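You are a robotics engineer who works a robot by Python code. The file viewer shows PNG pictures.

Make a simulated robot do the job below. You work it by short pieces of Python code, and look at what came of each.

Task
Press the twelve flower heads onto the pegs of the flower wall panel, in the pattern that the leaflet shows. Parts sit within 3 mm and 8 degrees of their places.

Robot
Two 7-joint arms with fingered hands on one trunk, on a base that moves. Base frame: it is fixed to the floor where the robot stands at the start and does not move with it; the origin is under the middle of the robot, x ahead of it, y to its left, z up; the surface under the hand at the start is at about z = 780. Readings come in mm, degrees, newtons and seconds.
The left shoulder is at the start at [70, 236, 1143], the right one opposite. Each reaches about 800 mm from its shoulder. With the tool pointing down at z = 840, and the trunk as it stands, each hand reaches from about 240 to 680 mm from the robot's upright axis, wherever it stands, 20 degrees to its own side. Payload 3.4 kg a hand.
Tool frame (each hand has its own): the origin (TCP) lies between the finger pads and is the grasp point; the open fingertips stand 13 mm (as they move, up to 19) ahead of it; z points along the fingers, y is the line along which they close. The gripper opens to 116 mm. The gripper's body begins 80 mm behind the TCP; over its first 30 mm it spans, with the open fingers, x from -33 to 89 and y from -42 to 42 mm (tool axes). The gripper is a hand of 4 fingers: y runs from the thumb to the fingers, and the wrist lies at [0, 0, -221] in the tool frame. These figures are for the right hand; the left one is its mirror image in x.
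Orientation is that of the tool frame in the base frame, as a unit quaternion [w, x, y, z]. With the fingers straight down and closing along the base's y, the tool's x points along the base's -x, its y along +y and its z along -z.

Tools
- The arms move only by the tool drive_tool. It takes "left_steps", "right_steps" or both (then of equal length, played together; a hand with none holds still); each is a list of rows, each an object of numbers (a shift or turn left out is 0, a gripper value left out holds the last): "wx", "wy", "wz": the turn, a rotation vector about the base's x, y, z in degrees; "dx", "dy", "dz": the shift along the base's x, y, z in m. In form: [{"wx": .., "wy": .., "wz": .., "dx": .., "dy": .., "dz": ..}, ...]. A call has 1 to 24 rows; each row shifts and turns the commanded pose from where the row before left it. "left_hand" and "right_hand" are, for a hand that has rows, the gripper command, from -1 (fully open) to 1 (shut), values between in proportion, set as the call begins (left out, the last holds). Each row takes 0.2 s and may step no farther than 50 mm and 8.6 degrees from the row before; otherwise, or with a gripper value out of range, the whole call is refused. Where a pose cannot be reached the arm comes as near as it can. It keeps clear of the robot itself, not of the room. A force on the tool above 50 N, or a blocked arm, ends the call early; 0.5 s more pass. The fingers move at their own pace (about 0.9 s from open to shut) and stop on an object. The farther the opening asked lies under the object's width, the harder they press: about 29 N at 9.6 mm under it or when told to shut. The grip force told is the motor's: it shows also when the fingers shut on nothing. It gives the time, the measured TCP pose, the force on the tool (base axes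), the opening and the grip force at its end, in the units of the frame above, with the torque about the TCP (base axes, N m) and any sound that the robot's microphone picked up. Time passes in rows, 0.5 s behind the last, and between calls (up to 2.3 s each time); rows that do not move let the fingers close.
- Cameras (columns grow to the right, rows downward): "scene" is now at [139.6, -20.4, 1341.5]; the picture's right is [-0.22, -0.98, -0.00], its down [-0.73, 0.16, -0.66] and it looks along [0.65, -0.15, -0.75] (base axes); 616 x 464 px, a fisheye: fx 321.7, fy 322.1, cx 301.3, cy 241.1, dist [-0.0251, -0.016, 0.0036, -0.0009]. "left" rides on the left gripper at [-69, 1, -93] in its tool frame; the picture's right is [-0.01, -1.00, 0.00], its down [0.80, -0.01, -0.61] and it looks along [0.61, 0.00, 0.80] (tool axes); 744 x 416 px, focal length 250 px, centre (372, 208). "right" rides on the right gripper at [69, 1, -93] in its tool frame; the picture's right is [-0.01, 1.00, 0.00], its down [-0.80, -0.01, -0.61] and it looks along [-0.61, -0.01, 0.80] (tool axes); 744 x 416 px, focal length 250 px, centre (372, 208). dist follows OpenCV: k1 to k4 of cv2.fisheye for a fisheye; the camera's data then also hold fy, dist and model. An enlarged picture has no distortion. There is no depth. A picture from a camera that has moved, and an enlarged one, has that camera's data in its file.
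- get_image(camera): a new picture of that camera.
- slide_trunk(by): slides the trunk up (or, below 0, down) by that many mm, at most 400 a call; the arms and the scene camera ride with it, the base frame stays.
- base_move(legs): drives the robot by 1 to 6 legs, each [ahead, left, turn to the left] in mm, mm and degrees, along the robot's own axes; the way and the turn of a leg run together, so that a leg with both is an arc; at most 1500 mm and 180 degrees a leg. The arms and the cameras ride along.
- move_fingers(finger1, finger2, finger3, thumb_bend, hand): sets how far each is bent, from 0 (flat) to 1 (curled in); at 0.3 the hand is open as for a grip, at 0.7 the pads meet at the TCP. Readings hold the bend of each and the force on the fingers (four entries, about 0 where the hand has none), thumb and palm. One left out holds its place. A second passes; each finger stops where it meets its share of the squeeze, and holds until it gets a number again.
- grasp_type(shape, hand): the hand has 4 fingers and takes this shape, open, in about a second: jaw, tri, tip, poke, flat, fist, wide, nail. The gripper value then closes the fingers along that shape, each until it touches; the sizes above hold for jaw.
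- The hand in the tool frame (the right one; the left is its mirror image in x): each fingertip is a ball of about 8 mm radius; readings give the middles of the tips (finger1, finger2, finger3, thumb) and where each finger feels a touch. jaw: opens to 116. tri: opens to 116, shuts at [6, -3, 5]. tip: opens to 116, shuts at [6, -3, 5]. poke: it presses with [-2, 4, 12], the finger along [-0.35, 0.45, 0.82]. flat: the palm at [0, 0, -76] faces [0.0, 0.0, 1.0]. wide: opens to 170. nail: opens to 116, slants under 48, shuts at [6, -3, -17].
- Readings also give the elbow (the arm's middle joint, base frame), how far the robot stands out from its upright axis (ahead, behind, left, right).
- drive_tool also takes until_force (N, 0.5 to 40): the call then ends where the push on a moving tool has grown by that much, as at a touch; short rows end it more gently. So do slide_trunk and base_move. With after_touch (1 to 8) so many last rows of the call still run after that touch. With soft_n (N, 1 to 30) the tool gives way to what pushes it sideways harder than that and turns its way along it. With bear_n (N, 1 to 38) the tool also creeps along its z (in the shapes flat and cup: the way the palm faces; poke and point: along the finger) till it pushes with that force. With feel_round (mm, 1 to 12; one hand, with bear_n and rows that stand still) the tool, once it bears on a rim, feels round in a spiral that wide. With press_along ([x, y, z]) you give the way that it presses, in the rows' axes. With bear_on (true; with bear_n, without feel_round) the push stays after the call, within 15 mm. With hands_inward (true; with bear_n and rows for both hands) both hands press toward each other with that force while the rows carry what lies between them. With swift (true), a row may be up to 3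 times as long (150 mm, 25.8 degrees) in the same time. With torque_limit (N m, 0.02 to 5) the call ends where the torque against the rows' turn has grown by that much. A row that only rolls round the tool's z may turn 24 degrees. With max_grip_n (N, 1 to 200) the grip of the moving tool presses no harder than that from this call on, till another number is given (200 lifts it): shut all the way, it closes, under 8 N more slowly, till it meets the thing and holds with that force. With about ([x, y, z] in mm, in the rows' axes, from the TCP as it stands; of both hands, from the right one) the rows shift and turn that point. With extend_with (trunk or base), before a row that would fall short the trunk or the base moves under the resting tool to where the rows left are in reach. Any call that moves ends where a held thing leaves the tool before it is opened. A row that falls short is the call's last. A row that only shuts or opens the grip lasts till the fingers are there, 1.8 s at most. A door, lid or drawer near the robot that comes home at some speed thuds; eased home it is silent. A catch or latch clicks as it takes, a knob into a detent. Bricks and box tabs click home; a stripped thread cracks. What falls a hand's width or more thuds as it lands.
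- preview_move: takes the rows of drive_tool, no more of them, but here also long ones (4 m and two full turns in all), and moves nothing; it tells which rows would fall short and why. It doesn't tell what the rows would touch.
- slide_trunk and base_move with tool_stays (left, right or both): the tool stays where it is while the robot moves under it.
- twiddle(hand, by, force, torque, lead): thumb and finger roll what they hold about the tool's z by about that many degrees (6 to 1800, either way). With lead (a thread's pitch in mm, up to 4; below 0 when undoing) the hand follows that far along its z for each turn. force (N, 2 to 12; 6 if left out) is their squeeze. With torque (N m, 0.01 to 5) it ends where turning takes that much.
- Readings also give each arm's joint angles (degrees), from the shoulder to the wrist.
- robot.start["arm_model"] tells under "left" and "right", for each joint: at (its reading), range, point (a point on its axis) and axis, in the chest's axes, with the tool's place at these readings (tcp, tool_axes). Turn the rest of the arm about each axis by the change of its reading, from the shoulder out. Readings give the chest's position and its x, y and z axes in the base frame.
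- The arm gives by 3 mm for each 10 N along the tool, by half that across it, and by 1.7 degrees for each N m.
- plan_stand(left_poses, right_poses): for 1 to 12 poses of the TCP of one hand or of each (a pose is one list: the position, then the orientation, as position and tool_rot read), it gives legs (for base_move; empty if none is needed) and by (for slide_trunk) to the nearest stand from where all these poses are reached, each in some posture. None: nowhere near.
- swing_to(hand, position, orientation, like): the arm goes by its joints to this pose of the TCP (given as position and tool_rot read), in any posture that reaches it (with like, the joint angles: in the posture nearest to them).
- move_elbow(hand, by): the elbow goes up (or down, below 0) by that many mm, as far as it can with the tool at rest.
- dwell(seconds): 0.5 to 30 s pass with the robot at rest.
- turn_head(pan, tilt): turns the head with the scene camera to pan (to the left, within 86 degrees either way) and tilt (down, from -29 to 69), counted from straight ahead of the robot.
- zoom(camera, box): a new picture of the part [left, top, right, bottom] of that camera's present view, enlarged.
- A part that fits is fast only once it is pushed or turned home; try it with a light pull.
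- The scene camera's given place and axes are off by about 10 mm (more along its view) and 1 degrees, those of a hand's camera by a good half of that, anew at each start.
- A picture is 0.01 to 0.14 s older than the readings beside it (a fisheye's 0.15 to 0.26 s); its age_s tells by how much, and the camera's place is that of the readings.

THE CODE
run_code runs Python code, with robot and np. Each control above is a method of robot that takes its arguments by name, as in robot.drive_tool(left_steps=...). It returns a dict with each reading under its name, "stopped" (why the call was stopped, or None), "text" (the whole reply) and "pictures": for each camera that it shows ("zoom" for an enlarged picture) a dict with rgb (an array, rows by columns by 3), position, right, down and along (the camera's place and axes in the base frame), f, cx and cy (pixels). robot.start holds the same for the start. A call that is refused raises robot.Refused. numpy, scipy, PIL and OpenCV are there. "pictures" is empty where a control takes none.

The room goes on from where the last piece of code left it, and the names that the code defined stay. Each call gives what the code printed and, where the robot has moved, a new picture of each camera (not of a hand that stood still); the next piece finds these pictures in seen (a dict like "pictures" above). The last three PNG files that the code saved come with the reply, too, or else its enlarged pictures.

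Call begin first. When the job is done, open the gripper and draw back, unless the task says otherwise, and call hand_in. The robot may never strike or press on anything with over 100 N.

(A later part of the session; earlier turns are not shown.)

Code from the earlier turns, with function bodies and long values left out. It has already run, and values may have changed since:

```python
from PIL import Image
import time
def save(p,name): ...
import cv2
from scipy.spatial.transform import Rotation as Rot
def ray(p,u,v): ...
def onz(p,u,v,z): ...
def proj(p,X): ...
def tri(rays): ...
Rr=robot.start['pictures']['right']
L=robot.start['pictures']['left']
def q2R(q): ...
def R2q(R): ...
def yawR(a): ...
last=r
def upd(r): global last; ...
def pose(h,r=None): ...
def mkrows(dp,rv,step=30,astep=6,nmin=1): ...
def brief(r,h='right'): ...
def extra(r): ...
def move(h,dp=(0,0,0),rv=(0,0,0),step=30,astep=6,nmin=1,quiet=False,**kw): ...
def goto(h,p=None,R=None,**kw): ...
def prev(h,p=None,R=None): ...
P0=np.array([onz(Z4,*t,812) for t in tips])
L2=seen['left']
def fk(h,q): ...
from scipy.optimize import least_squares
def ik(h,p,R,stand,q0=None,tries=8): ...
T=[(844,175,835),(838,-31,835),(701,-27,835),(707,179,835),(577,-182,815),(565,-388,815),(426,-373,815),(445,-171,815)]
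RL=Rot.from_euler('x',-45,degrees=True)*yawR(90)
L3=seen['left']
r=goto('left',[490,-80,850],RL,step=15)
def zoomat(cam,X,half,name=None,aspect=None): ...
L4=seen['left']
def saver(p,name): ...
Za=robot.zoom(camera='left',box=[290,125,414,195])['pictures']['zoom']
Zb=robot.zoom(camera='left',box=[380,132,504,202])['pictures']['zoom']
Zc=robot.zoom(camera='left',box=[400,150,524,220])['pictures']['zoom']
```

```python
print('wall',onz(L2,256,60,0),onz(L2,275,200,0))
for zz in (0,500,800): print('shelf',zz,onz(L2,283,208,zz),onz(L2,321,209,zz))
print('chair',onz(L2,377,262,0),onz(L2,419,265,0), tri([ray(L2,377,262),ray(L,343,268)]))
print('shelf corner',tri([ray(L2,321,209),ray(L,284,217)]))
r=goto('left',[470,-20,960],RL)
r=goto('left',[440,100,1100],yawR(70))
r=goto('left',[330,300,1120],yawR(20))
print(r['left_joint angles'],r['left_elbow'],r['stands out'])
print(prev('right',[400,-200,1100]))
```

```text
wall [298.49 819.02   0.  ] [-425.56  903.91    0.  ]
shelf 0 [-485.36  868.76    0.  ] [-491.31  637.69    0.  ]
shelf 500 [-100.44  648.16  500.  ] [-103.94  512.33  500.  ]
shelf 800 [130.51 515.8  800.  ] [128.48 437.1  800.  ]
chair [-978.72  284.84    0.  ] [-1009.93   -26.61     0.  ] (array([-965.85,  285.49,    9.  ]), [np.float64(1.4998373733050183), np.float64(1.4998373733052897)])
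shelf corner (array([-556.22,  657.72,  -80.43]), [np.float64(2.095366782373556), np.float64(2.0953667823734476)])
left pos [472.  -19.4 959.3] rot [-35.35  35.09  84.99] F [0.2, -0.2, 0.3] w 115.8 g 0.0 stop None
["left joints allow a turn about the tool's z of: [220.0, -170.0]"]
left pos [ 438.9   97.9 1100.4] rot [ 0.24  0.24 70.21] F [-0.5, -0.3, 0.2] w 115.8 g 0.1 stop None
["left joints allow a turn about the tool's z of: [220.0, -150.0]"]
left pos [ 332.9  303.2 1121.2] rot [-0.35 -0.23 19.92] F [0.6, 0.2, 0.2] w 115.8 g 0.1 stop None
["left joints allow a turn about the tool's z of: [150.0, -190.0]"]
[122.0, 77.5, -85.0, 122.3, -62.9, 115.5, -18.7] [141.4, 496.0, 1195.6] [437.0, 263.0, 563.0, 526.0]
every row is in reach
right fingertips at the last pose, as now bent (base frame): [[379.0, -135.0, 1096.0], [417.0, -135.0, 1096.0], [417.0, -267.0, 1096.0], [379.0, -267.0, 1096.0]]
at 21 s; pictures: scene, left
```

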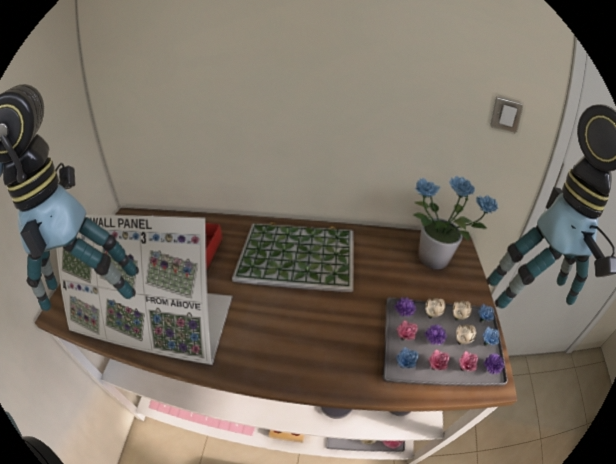

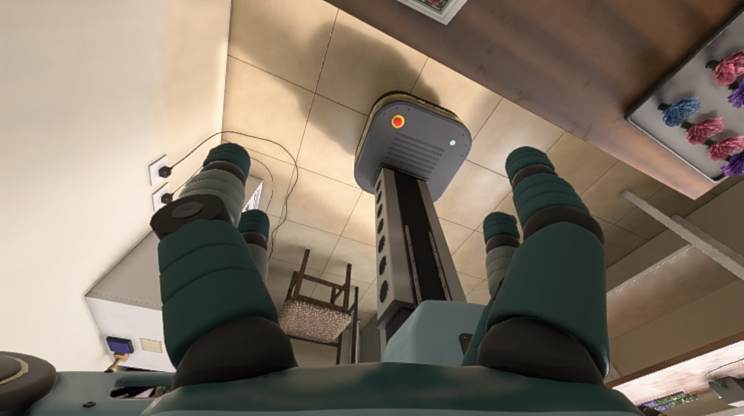

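```python
r=goto('right',[340,-400,1090],yawR(-20))
print(r['right_joint angles'],r['right_elbow'],r['stands out'])
r=upd(robot.base_move(legs=[[95,150,0]]))
print(r['robot x, y, heading'],r['stopped'],extra(r));brief(r);brief(r,'left')
```

```text
right pos [ 340.1 -401.5 1091.6] rot [  0.     0.23 -19.92] F [0.3, -0.1, -0.6] w 116.1 g 0.1 stop None
["right joints allow a turn about the tool's z of: [240.0, -130.0]"]
[21.9, 93.4, 8.4, 115.6, 107.3, -115.5, -40.9] [89.5, -508.8, 1175.4] [425.0, 263.0, 562.0, 573.0]
[94.6, 152.6, 0.1] None []
right pos [ 435.8 -249.2 1090.8] rot [  0.     0.35 -19.81] F [0.1, 0.2, 0.5] w 116.1 g 0.0 stop None
left pos [ 427.4  455.5 1118.9] rot [-0.12 -0.12 20.04] F [0.9, 1.0, -0.5] w 115.8 g 0.0 stop None
at 25 s; pictures: scene, right, left
```

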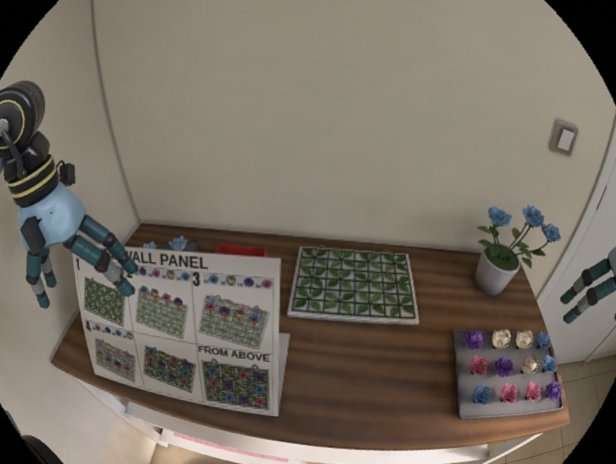

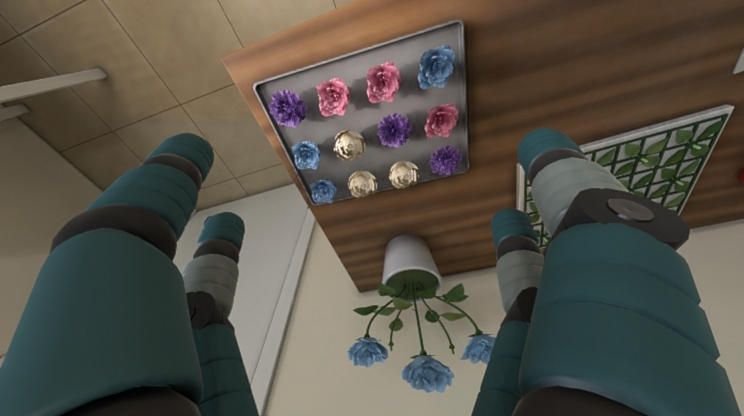

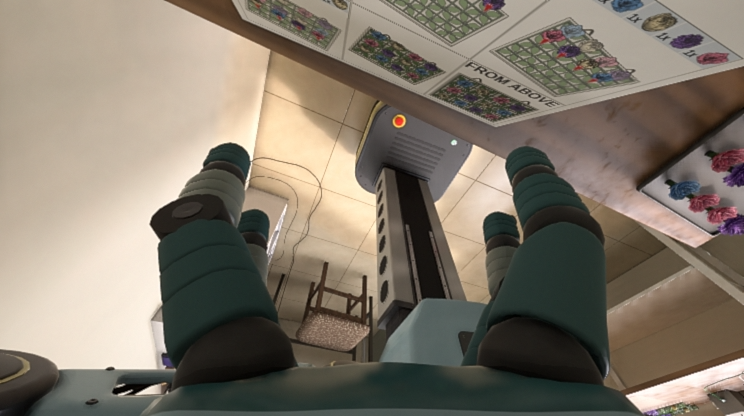

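```python
R5=seen['right'];S5=seen['scene']
t0=last['clock']
r=upd(robot.base_move(legs=[[0,0,25]]))
print(r['robot x, y, heading'],r['stopped'],extra(r),r['clock']-t0);brief(r);brief(r,'left')
r=upd(robot.turn_head(pan=-35,tilt=40))
```

```text
[95.1, 148.5, 25.1] None [] 1.8999999999999986
right pos [ 573.5  -68.3 1090.9] rot [0.   0.11 5.16] F [0.0, 0.1, 0.1] w 116.1 g 0.0 stop None
left pos [ 267.8  567.3 1119.3] rot [ 0.12 -0.12 45.18] F [-0.2, 0.2, 0.0] w 115.8 g 0.0 stop None
at 28 s; pictures: scene, right, left
```

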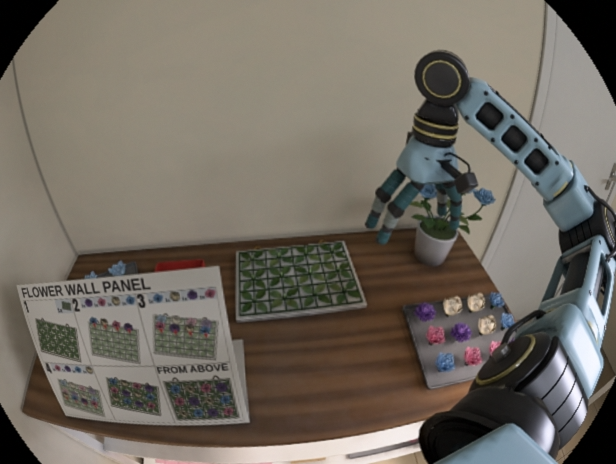

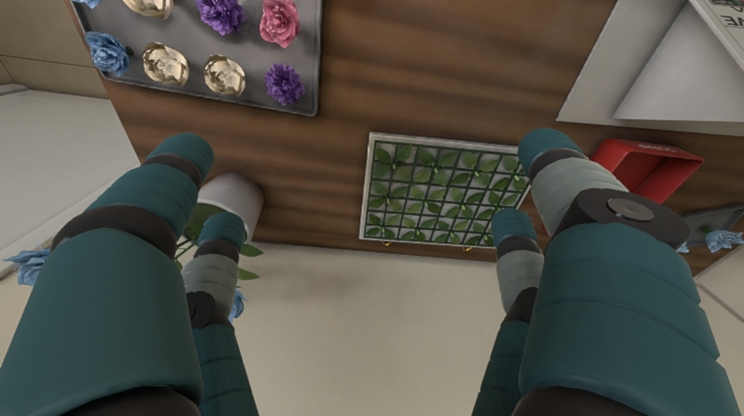

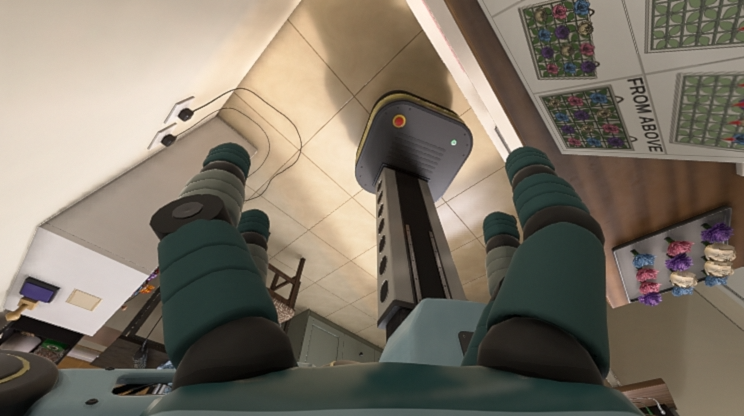

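```python
R6=seen['right']
r=upd(robot.base_move(legs=[[0,0,23]]))
print(r['robot x, y, heading'],r['stopped'],extra(r));brief(r);brief(r,'left')
r=upd(robot.turn_head(pan=-56,tilt=42))
r=goto('right',[660,50,1000],yawR(-2))
print(r['right_joint angles'],r['right_elbow'],r['chest position'])
for t in T[:4]: print(t,prev('right',t,yawR(-2)))
```

```text
[94.2, 151.7, 48.4] None []
right pos [ 622.3  138.4 1090.8] rot [-0.12  0.12 28.38] F [0.0, -0.3, 0.2] w 116.1 g 0.0 stop None
left pos [  91.1  600.7 1118.5] rot [ 0.12 -0.12 68.24] F [-0.1, 0.1, 0.3] w 115.8 g 0.1 stop None
right pos [659.3  49.6 999.3] rot [-0.23  0.   -1.83] F [0.0, 0.2, -1.5] w 116.1 g 0.1 stop None
["right joints allow a turn about the tool's z of: [220.0, -140.0]"]
[48.1, 120.5, -47.3, 117.6, 109.7, -85.2, -35.9] [450.6, -170.0, 1236.3] [97.7, 152.3, 1142.3]
(844, 175, 835) every row is in reach
right fingertips at the last pose, as now bent (base frame): [[826.0, 241.0, 832.0], [864.0, 240.0, 832.0], [859.0, 108.0, 831.0], [821.0, 109.0, 831.0]]
(838, -31, 835) every row is in reach
right fingertips at the last pose, as now bent (base frame): [[820.0, 35.0, 832.0], [858.0, 34.0, 832.0], [853.0, -98.0, 831.0], [815.0, -97.0, 831.0]]
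(701, -27, 835) every row is in reach
right fingertips at the last pose, as now bent (base frame): [[683.0, 39.0, 832.0], [721.0, 38.0, 832.0], [716.0, -94.0, 831.0], [678.0, -93.0, 831.0]]
(707, 179, 835) every row is in reach
right fingertips at the last pose, as now bent (base frame): [[689.0, 245.0, 832.0], [727.0, 244.0, 832.0], [722.0, 112.0, 831.0], [684.0, 113.0, 831.0]]
at 33 s; pictures: scene, right, left
```

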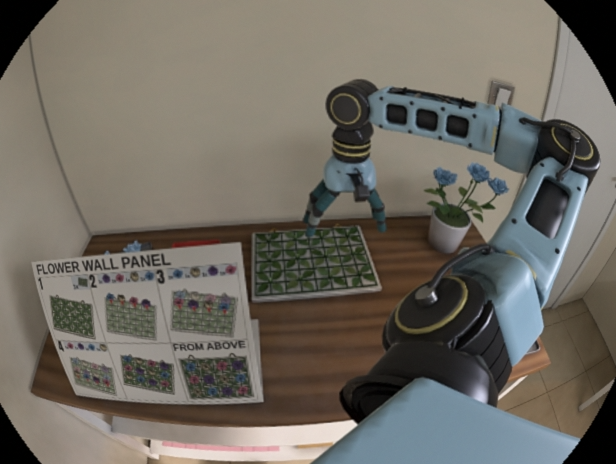

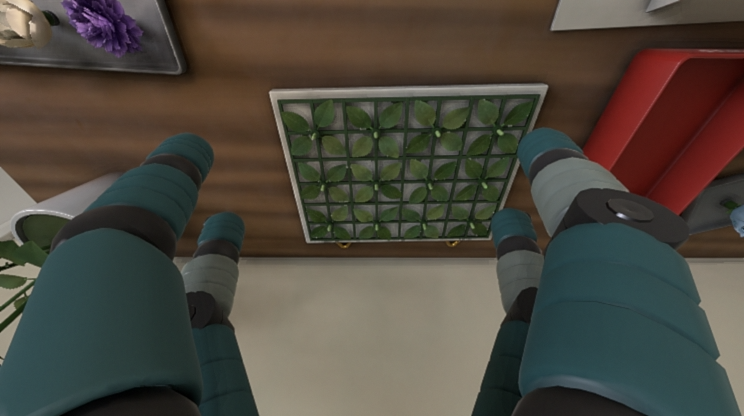

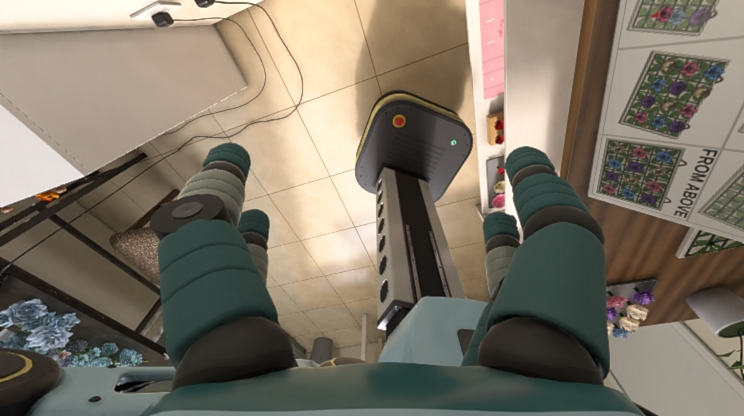

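```python
Zc0=zoomat('right',[772,73,810],150,'c.png')
cal=[(pose('right'),Zc0)]
r=goto('right',[735,72,890],yawR(-2))
print(r['right_joint angles'],r['right_elbow'])
Z=zoomat('right',[772,73,810],200,'a.png')
Z1=zoomat('right',P0[6],62,'b.png')
```

```text
right pos [734.2  68.9 891.7] rot [ 0.11  0.   -2.18] F [0.3, 1.3, -0.2] w 116.1 g 0.0 stop None
["right joints allow a turn about the tool's z of: [210.0, -130.0]"]
[38.8, 101.2, -51.0, 99.8, 96.8, -77.0, -38.4] [518.6, -140.0, 1176.6]
at 36 s; pictures: scene, right, c.png, a.png, b.png
```

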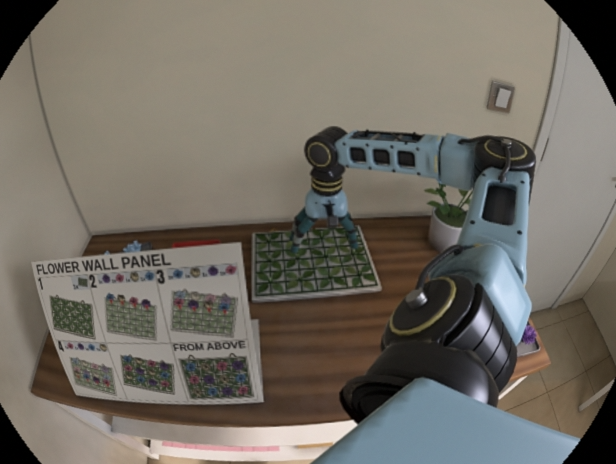

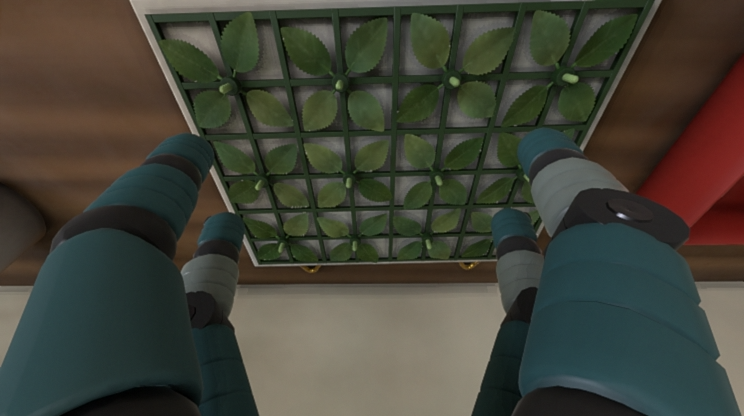

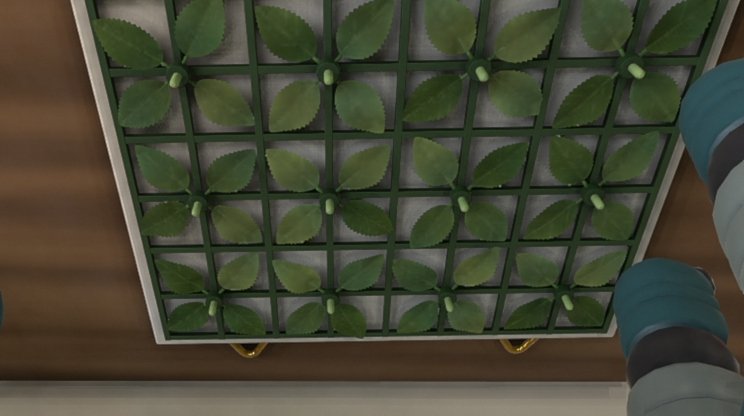

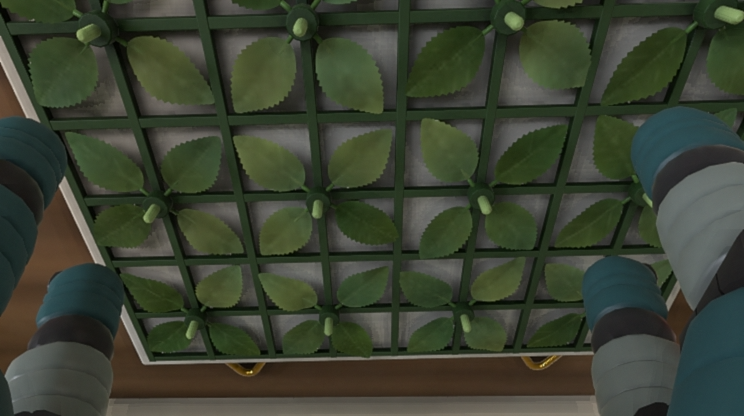

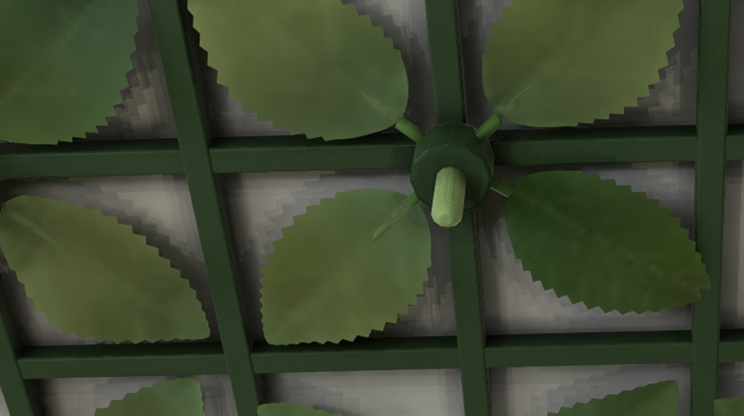

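```python
def grab_pegs(Pm,half=45):
    p=robot.get_image(camera='right')['pictures']['right']
    out=[]
    for i,X in enumerate(Pm):
        c=proj(p,X)
        if not(50<c[0]<694 and 28<c[1]<330): continue
        if c[1]>125 and (c[0]<255 or c[0]>485): continue
        b=[max(0,c[0]-62),max(0,c[1]-35),min(744,c[0]+62),min(416,c[1]+35)]
        z=robot.zoom(camera='right',box=[float(x) for x in b])['pictures']['zoom']
        out.append((i,z))
    return dict(pose=pose('right'),full=p,z=out,q=last['right_joint angles'])
Pm=P0.copy();Pm[:,2]=806
t=time.time()
CAL=[grab_pegs(Pm)];print(time.time()-t,len(CAL[0]['z']))
for p,R in [((800,10,870),yawR(-2)),((800,130,870),yawR(-2)),((770,100,880),yawR(-50)),((770,90,885),yawR(-92))]:
    r=goto('right',p,R,step=20); 
    if r['stopped']:break
    r=upd(robot.dwell(seconds=0.6))
    CAL.append(grab_pegs(Pm));print(len(CAL[-1]['z']),r['right_elbow'],time.time()-t)
```

```text
14.465677976608276 10
right pos [799.4  10.8 870.9] rot [ 0.34  0.   -1.6 ] F [0.2, -0.5, 0.6] w 116.1 g 0.1 stop None
["right joints allow a turn about the tool's z of: [220.0, -110.0]"]
6 [531.7, -126.4, 1154.6] 26.36909770965576
right pos [799.3 130.1 868.3] rot [ 0.    0.11 -2.18] F [0.2, -0.3, 0.6] w 116.1 g 0.0 stop None
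["right joints allow a turn about the tool's z of: [210.0, -130.0]"]
6 [566.1, -66.4, 1098.8] 37.908900022506714
right pos [770.  101.3 880.2] rot [ -0.12   0.   -50.16] F [0.1, -0.2, -0.2] w 116.1 g 0.1 stop None
["right joints allow a turn about the tool's z of: [160.0, -180.0]"]
8 [544.5, -107.6, 1131.7] 51.20473766326904
right pos [770.8  89.2 885.1] rot [  0.13   0.38 -92.27] F [0.6, 0.9, -0.3] w 116.1 g 0.0 stop None
["right joints allow a turn about the tool's z of: [120.0, -220.0]"]
9 [540.9, -112.3, 1144.2] 68.41948437690735
at 46 s; pictures: scene, right, 110_zoom.png, 111_zoom.png, 112_zoom.png
```

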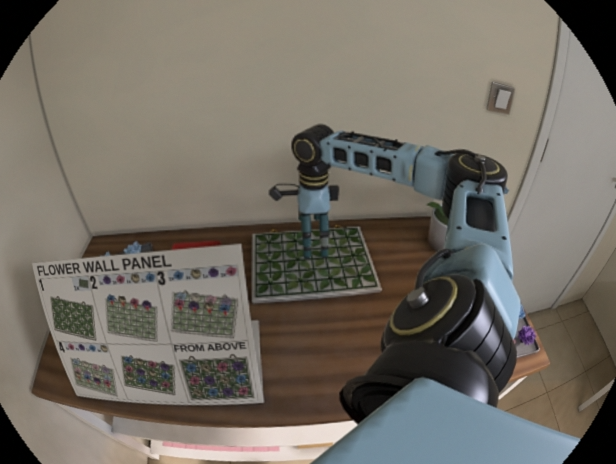

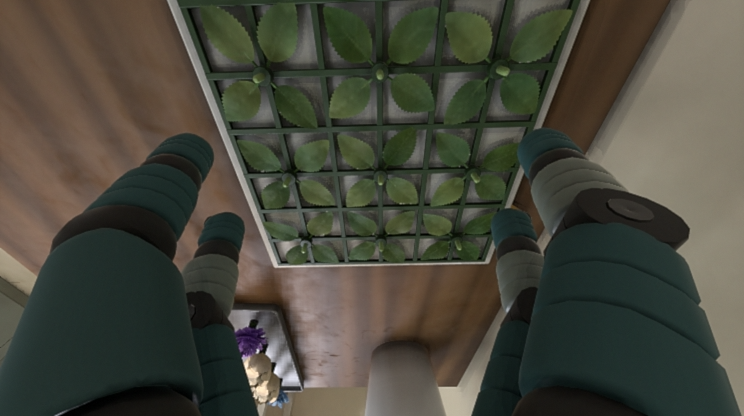

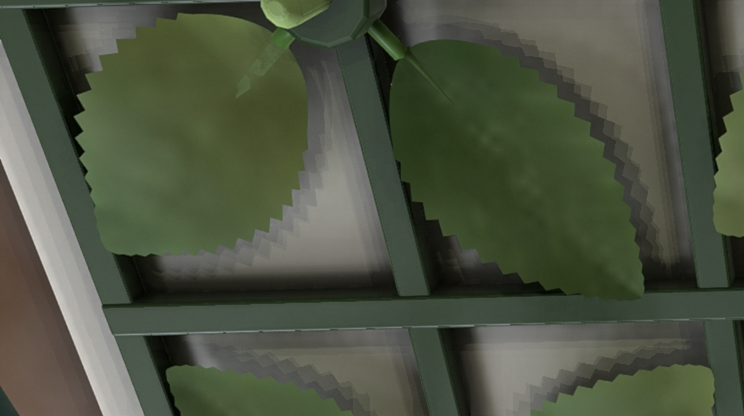

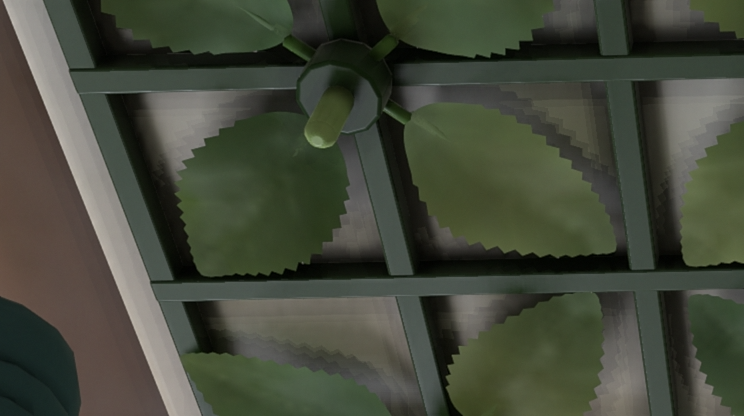

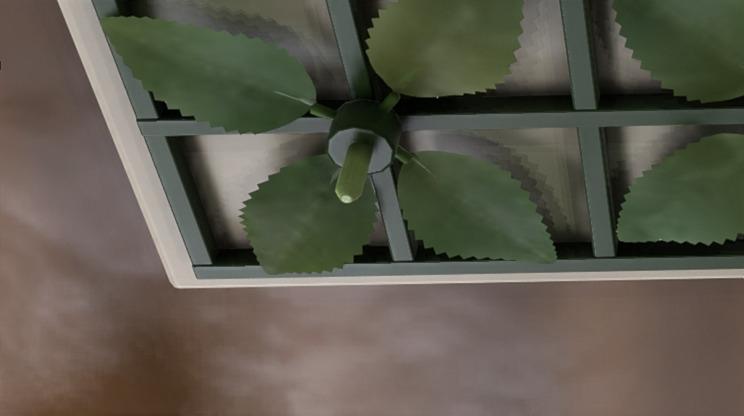

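```python
def corr(p,d):
    # d: shift (camera axes, mm), rotvec (camera axes, deg)
    A=np.array([p['right'],p['down'],p['along']],float).T
    U,_,Vt=np.linalg.svd(A);A=U@Vt
    B=A@Rot.from_rotvec(np.radians(d[3:6])).as_matrix()
    o=dict(p);o['position']=np.array(p['position'],float)+A@d[:3];o['right'],o['down'],o['along']=B.T
    if len(d)>6:o['f']=p['f']*(1+d[6]/100)
    return o
def grid(g):
    x,y,z,a,px,py=g; Rz=Rot.from_euler('z',a,degrees=True).as_matrix()
    return np.array([np.array([x,y,z])+Rz@np.array([(1-i)*px,(1.5-j)*py,0]) for i in range(3) for j in range(4)])
obs=[(CAL[0]['full'],{11:(226,89),10:(340,85),9:(454,81),8:(570,78),7:(259,185),6:(348,182),5:(438,180),3:(281,248),2:(354,246),1:(429,244)}),
(CAL[4]['full'],{9:(258,78),5:(380,74),1:(503,70),10:(286,183),6:(380,180),2:(476,178),11:(304,247),7:(381,246),3:(458,245)}),
(Zc0,{11:(176,80),10:(328,77),9:(481,74),8:(636,71),7:(196,209),6:(329,206),5:(463,204),4:(598,201),3:(212,309),2:(330,306),1:(448,305),0:(567,302)})]
def res(v):
    G=grid(v[:6]);e=[]
    for p,o in obs:
        c=corr(p,v[6:12])
        for i,uv in o.items(): e+=list((proj(c,G[i])-uv)*250/p['f'])
    return np.r_[e,v[6:9]/5*0.5,v[9:12]/0.5*0.5]
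o=least_squares(res,[772,73,806,-2,69,69,0,0,0,0,0,0]);print(o.x,np.sqrt(np.mean(o.fun**2)))
G=grid(o.x[:6]);DR=o.x[6:12];print(G)
```

```text
[778.86  86.87 814.66  -2.03  70.87  70.53   2.73   6.04   5.03  -0.33  -0.21   0.85] 0.5633022847266796
[[853.43 190.09 814.66]
 [850.93 119.6  814.66]
 [848.43  49.11 814.66]
 [845.93 -21.38 814.66]
 [782.61 192.6  814.66]
 [780.11 122.11 814.66]
 [777.61  51.62 814.66]
 [775.1  -18.87 814.66]
 [711.78 195.12 814.66]
 [709.28 124.63 814.66]
 [706.78  54.14 814.66]
 [704.28 -16.35 814.66]]
at 46 s; pictures: none, as the robot has not moved
```

```python
def grab_pegs(Pm,half=45):
    p=robot.get_image(camera='right')['pictures']['right']
    out=[]
    for i,X in enumerate(Pm):
        c=proj(corr(p,DR),X)
        if not(50<c[0]<694 and 20<c[1]<330): continue
        if c[1]>125 and (c[0]<255 or c[0]>485): continue
        b=[max(0,c[0]-62),max(0,c[1]-35),min(744,c[0]+62),min(416,c[1]+35)]
        z=robot.zoom(camera='right',box=[float(x) for x in b])['pictures']['zoom']
        out.append((i,z))
    return dict(pose=pose('right'),full=p,z=out,q=last['right_joint angles'])
CAL.append(grab_pegs(G))
tilt=lambda a: Rot.from_euler('y',-a,degrees=True)
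for p,R in [((775,85,880),yawR(-2)),((775,50,880),yawR(45)),((778,50,880),yawR(88)),((745,85,885),tilt(28)*yawR(-2)),((812,85,865),yawR(-2))]:
    r=goto('right',p,R,step=20); 
    if r['stopped']:break
    r=upd(robot.dwell(seconds=0.6))
    CAL.append(grab_pegs(G));print(len(CAL[-1]['z']),r['right_elbow'],r['right_joint angles'])
def sheet(ims,name,cols=6):
    h,w=ims[0].shape[:2];rows=(len(ims)+cols-1)//cols
    A=np.zeros((rows*h,cols*w,3),np.uint8)
    for k,m in enumerate(ims):A[k//cols*h:k//cols*h+h,k%cols*w:k%cols*w+w]=m
    Image.fromarray(A).save(name)
def crop(im,c,s):
    M=np.array([[1,0,s-c[0]],[0,1,s-c[1]]],float)
    return cv2.warpAffine(np.asarray(im).astype(np.uint8),M,(2*s,2*s))
ims=[crop(z['rgb'],proj(corr(z,DR),G[i]),64) for c in CAL for i,z in c['z']]
sheet(ims,'a.png',11)
```

```text
right pos [776.2  85.9 881.4] rot [ 0.11  0.   -1.95] F [0.4, -0.8, 0.1] w 116.1 g 0.0 stop None
["right joints allow a turn about the tool's z of: [210.0, -130.0]"]
4 [543.3, -108.6, 1139.9] [38.2, 89.1, -44.7, 86.7, 89.8, -83.3, -42.4]
right pos [773.7  49.8 878.8] rot [ 0.24 -0.24 45.03] F [0.1, 0.2, -0.3] w 116.1 g 0.1 stop None
["right joints allow a turn about the tool's z of: [260.0, -70.0]"]
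8 [530.2, -125.8, 1164.2] [35.1, 96.1, -47.6, 87.8, 95.8, -77.6, -93.7]
right pos [778.8  49.3 879.5] rot [ 0.25 -0.25 88.05] F [-0.3, -0.2, -0.1] w 116.1 g 0.0 stop None
["right joints allow a turn about the tool's z of: [300.0, -30.0]"]
9 [532.2, -128.0, 1159.6] [35.0, 95.3, -47.0, 86.5, 95.3, -78.2, -137.2]
right pos [744.4  84.2 885. ] rot [  0.23 -27.76  -1.97] F [0.0, -0.3, -0.5] w 116.1 g 0.1 stop None
["right joints allow a turn about the tool's z of: [180.0, -200.0]"]
7 [493.8, -152.4, 1211.5] [36.0, 110.3, -58.0, 122.3, 63.2, -55.9, -8.0]
right pos [812.   84.2 862.3] rot [ 0.23 -0.23 -1.72] F [-0.4, -0.1, 0.1] w 116.1 g 0.1 stop None
["right joints allow a turn about the tool's z of: [220.0, -120.0]"]
6 [558.2, -85.7, 1113.8] [43.0, 80.4, -45.9, 73.8, 83.8, -85.3, -49.1]
at 62 s; pictures: scene, right, a.png
```

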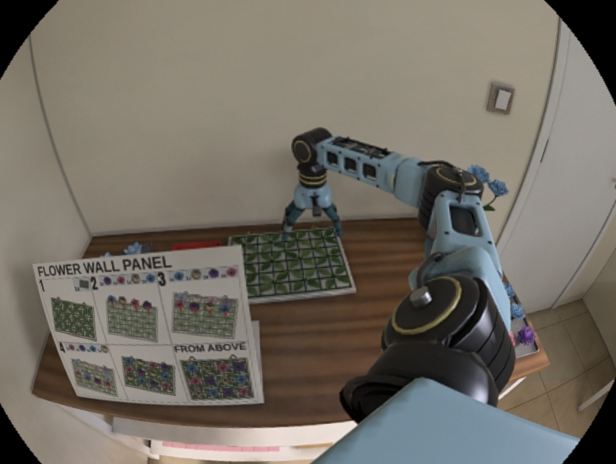

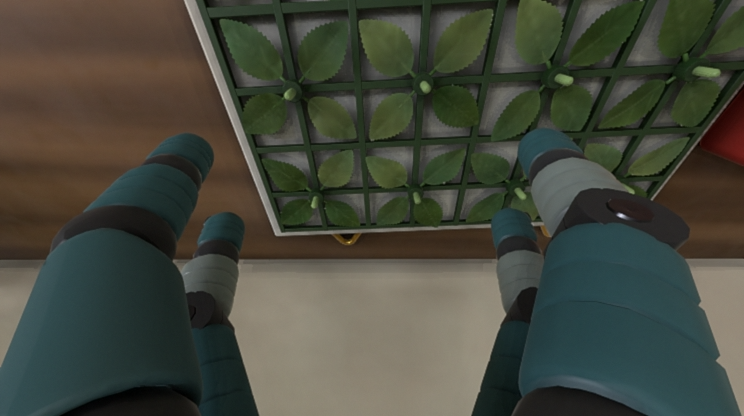

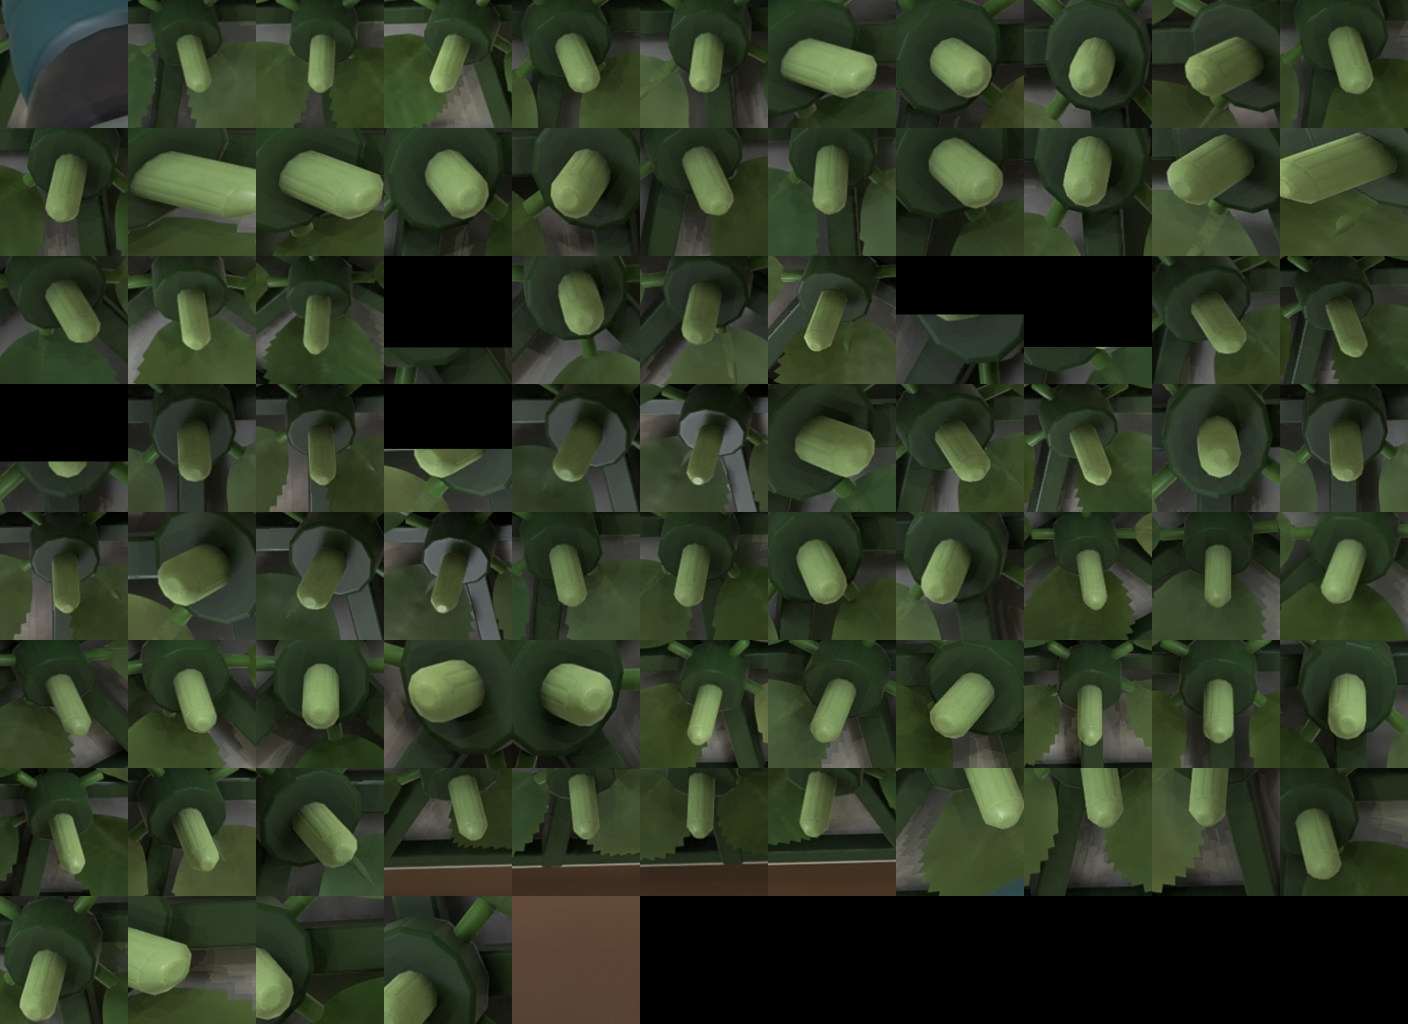

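```python
print(last['text'])
ims=[]
for c in CAL[-6:]:
    im=np.asarray(c['full']['rgb']).astype(np.uint8).copy()
    for i,X in enumerate(G):
        u=proj(corr(c['full'],DR),X)
        if abs(u).max()<2000: cv2.circle(im,(int(u[0]),int(u[1])),9,(255,0,0),1)
    ims.append(im);print(c['pose'][0],c['q'])
sheet(ims,'a.png',2)
Zs=zoomat('scene',[780,130,810],90,'b.png')
```

```text
clock: 62.0
left_position: [91.2, 600.6, 1118.5]
left_tool_rot: [0.001, -0.56, 0.828, 0.001]
left_force: [-0.1, -1.0, -0.2]
left_mean force: [0.07, -0.02, -0.07]
left_ft_torque: [-0.02, -0.01, 0.01]
left_width: 115.8
left_grip_force: 0.0
left_shape: jaw
left_bend: [0.3, 0.3, 0.3, 0.3]
left_finger forces: [0.0, 0.0, 0.0, 0.0, 0.1, 0.0]
left_fingertips: [[-19.1, 66.0, 5.7], [18.9, 65.8, 4.4], [18.9, -65.9, 4.8], [-18.5, -65.9, 4.9]]
left_joint angles: [125.9, 77.0, -89.0, 121.9, -62.4, 115.2, -18.9]
left_elbow: [-181.2, 588.5, 1200.0]
right_position: [812.5, 84.2, 862.4]
right_tool_rot: [0.003, 0.016, 1.0, 0.001]
right_force: [1.0, -0.3, -0.5]
right_mean force: [-0.34, -0.45, 0.03]
right_ft_torque: [0.01, 0.05, 0.02]
right_width: 116.1
right_grip_force: 0.0
right_shape: jaw
right_bend: [0.3, 0.3, 0.3, 0.3]
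right_finger forces: [0.0, 0.1, 0.0, 0.1, 0.0, 0.1]
right_fingertips: [[19.6, 66.0, 5.0], [-19.2, 66.1, 4.4], [-18.1, -65.6, 5.0], [18.6, -66.0, 4.8]]
right_joint angles: [43.0, 80.4, -45.9, 73.8, 83.8, -85.3, -49.1]
right_elbow: [558.2, -85.7, 1113.8]
trunk travel left (down, up): [-652.0, 288.0]
robot x, y, heading: [94.2, 151.7, 48.4]
stands out: [502.0, 263.0, 561.0, 649.0]
chest position: [98.7, 152.2, 1147.0]
chest axes: [[0.6652, 0.7467, -0.0017], [-0.7467, 0.6652, 0.0006], [0.0016, 0.0009, 1.0]]
head pan, tilt: [-55.9, 41.9]
[770.7  89.3 885. ] [39.9, 89.5, -46.2, 88.1, 90.2, -83.5, 49.0]
[776.2  86.  881.4] [38.2, 89.1, -44.7, 86.7, 89.8, -83.3, -42.4]
[773.8  49.7 879. ] [35.1, 96.1, -47.6, 87.8, 95.8, -77.6, -93.7]
[778.9  49.2 879.7] [35.0, 95.3, -47.0, 86.5, 95.3, -78.2, -137.2]
[744.2  84.3 884.8] [36.0, 110.3, -58.0, 122.3, 63.2, -55.9, -8.0]
[812.5  84.2 862.4] [43.0, 80.4, -45.9, 73.8, 83.8, -85.3, -49.1]
at 62 s; pictures: a.png, b.png
```

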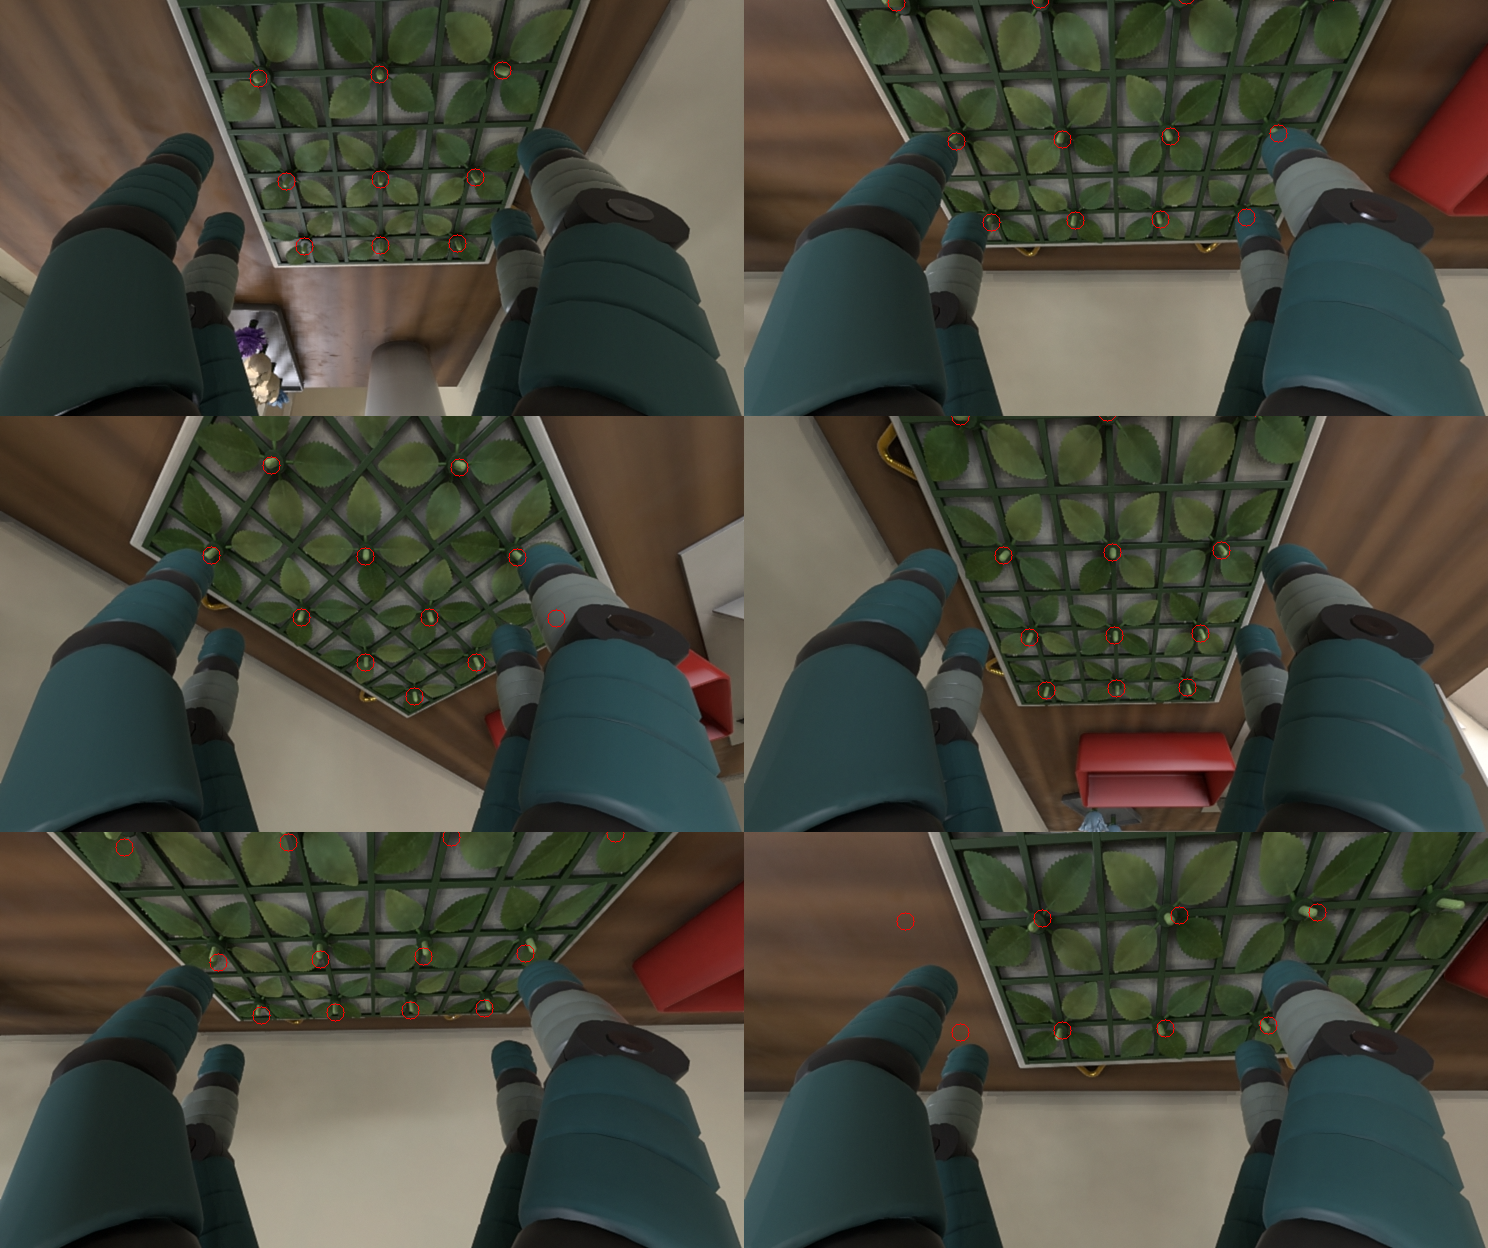

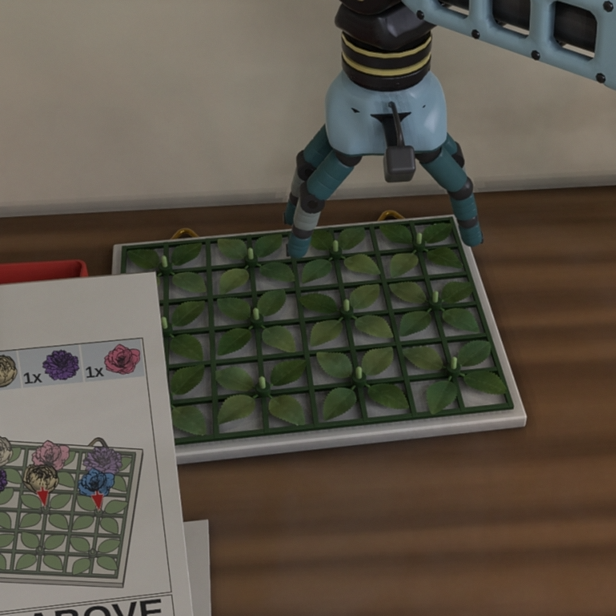

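```python
from scipy import ndimage as ndi
from scipy.optimize import minimize
A0=robot.get_image(camera='right')['pictures']['right']
r=upd(robot.dwell(seconds=5));print(extra(r))
A1=robot.get_image(camera='right')['pictures']['right']
g=lambda p: cv2.cvtColor(np.asarray(p['rgb']).astype(np.uint8),cv2.COLOR_RGB2GRAY).astype(np.float32)
print('shift in 5 s',cv2.phaseCorrelate(g(A0)[:200,260:500],g(A1)[:200,260:500]))
def projN(p,X):
    d=np.asarray(X,float)-np.array(p['position'])
    z=d@p['along'];return np.stack([p['cx']+p['f']*(d@p['right'])/z,p['cy']+p['f']*(d@p['down'])/z],-1)
ang=np.linspace(0,2*np.pi,36,endpoint=False);CIR=np.stack([np.cos(ang),np.sin(ang),0*ang],1)
def outline(p,X,prof,n=120):
    pts=np.concatenate([np.array(X)+CIR*rr+[0,0,h] for rr,h in prof])
    H=cv2.convexHull(projN(p,pts).astype(np.float32))[:,0].astype(float)
    H=np.vstack([H,H[:1]]);s=np.r_[0,np.cumsum(np.linalg.norm(np.diff(H,axis=0),axis=1))]
    t=np.linspace(0,s[-1],n,endpoint=False);Q=np.stack([np.interp(t,s,H[:,0]),np.interp(t,s,H[:,1])],1)
    Tn=np.roll(Q,-1,0)-np.roll(Q,1,0);N=np.stack([Tn[:,1],-Tn[:,0]],1);N/=np.linalg.norm(N,axis=1)[:,None]
    if ((Q-Q.mean(0))*N).sum()<0:N=-N
    return Q,N
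def grads(p,sig=1.3):
    I=np.log(np.asarray(p['rgb']).astype(np.float32)+15)
    F=np.stack([I[...,1],I[...,0],2*(I[...,1]-I[...,2])],-1)
    return ndi.gaussian_filter(F,(sig,sig,0),order=(0,1,0)),ndi.gaussian_filter(F,(sig,sig,0),order=(1,0,0))
def samp(A,Q):
    return cv2.remap(A,Q[...,0].astype(np.float32).reshape(-1,Q.shape[-2]),Q[...,1].astype(np.float32).reshape(-1,Q.shape[-2]),cv2.INTER_LINEAR)
def escore(gr,Q,N,offs):
    QQ=Q[None]+offs[:,None]-0.5
    d=samp(gr[0],QQ)*N[None,:,0,None]+samp(gr[1],QQ)*N[None,:,1,None]
    return np.tanh(np.maximum(-d,0).sum(-1)/0.25).mean(1)
PEG=[(2.15,-10),(2.15,-1.6),(1.1,0)]
def fitpeg(z,X,d,rad=45,prof=None,gr=None):
    c=corr(z,d);Q,N=outline(c,X,prof or PEG);gr=gr or grads(z)
    a=np.arange(-rad,rad+.1,1.5);offs=np.stack(np.meshgrid(a,a),-1).reshape(-1,2)
    s=escore(gr,Q,N,offs);o=offs[s.argmax()]
    a=np.arange(-2,2.01,.2);offs=o+np.stack(np.meshgrid(a,a),-1).reshape(-1,2)
    s=escore(gr,Q,N,offs);o=offs[s.argmax()]
    return projN(c,X)+o,s.max(),Q+o
Gt=G+[0,0,5]
for prof in ([(2.15,-10),(2.15,-1.6),(1.1,0)],[(2.0,-10),(2.0,-1.6),(1.1,0)],[(2.0,-9),(2.0,-1.6),(1.1,0)],[(2.15,-9),(2.15,-1.6),(1.1,0)],[(2.15,-11),(2.15,-1.6),(1.1,0)],[(2.25,-10),(2.25,-1.6),(1.1,0)]):
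    print(prof,np.mean([fitpeg(z,Gt[i],DR,prof=prof,rad=25)[1] for c in CAL[6:9] for i,z in c['z']]))
```

```text
['left_mean force: [0.1, 0.11, -0.02]', 'right_mean force: [0.01, 0.08, 0.0]']
shift in 5 s ((-0.026473308307103594, -0.15414927978902426), 0.9710503830909729)
[(2.15, -10), (2.15, -1.6), (1.1, 0)] 0.8752926209838441
[(2.0, -10), (2.0, -1.6), (1.1, 0)] 0.9075685890396492
[(2.0, -9), (2.0, -1.6), (1.1, 0)] 0.8193854039239532
[(2.15, -9), (2.15, -1.6), (1.1, 0)] 0.8575964684944999
[(2.15, -11), (2.15, -1.6), (1.1, 0)] 0.7054736991688743
[(2.25, -10), (2.25, -1.6), (1.1, 0)] 0.752964133363992
at 67 s; pictures: scene
```

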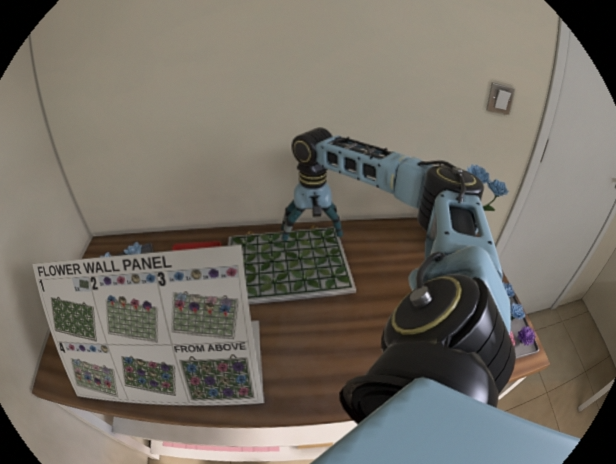

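```python
PEG=[(2.03,-10),(2.03,-1.6),(1.1,0)]
OB=[];ims=[]
for k,c in enumerate(CAL[:10]):
    for i,z in c['z']:
        u=projN(corr(z,DR),Gt[i]);H,W=np.asarray(z['rgb']).shape[:2]
        if not(60<u[0]<W-60 and 70<u[1]<H-30):continue
        uv,s,Q=fitpeg(z,Gt[i],DR,rad=30 if k<9 else 70)
        if s>0.6:OB.append((k,i,z,uv,s))
        im=np.asarray(z['rgb']).astype(np.uint8).copy()
        for q in Q[::3]: im[int(np.clip(q[1],0,H-1)),int(np.clip(q[0],0,W-1))]=(255,0,0)
        ims.append(crop(im,Q.mean(0),64))
sheet(ims,'a.png',11);print(len(OB),len(ims))
def res(v,nk=10,show=False):
    Gv=grid(v[:6]);e=[]
    for k,i,z,uv,s in OB:
        c=corr(z,v[6:13]);c['position']=c['position']+v[13+3*k:16+3*k]
        dist=(Gv[i]-c['position'])@c['along']
        e+=list((projN(c,Gv[i])-uv)*dist/z['f']/0.1)
    if show:return np.array(e).reshape(-1,2)*0.1
    return np.r_[e,v[6:9]/8,v[9:12]/0.8,v[12]/0.5,v[13:]/0.3]
v0=np.r_[778.86,86.87,819.6,-2.03,70,70,DR,0,np.zeros(30)]
o=least_squares(res,v0,loss='soft_l1');print(o.x[:13]);print(o.x[13:].reshape(-1,3))
E=res(o.x,show=True);print(np.sqrt((E**2).mean()),np.abs(E).max())
print(np.sqrt(np.diag(np.linalg.inv(o.jac.T@o.jac)))[:13])
```

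```text
70 71
[778.58  86.75 808.64  -1.65  70.13  70.13   1.99  -0.18  16.09  -0.     0.02   0.51   0.08]
[[-0.6  -0.27  1.06]
 [ 0.04  0.24  0.32]
 [ 0.38 -0.03  0.58]
 [ 0.77 -1.32 -1.03]
 [-0.11  0.16 -0.38]
 [-0.08  0.15 -0.4 ]
 [-0.13  1.5  -0.02]
 [ 0.04  0.35  0.22]
 [-0.01 -0.43 -0.7 ]
 [-0.02 -0.3   0.12]]
0.04794974063347487 0.26745879312187204
[0.15 0.18 0.75 0.09 0.27 0.27 0.22 0.53 0.85 0.03 0.06 0.07 0.13]
at 67 s; pictures: a.png
```

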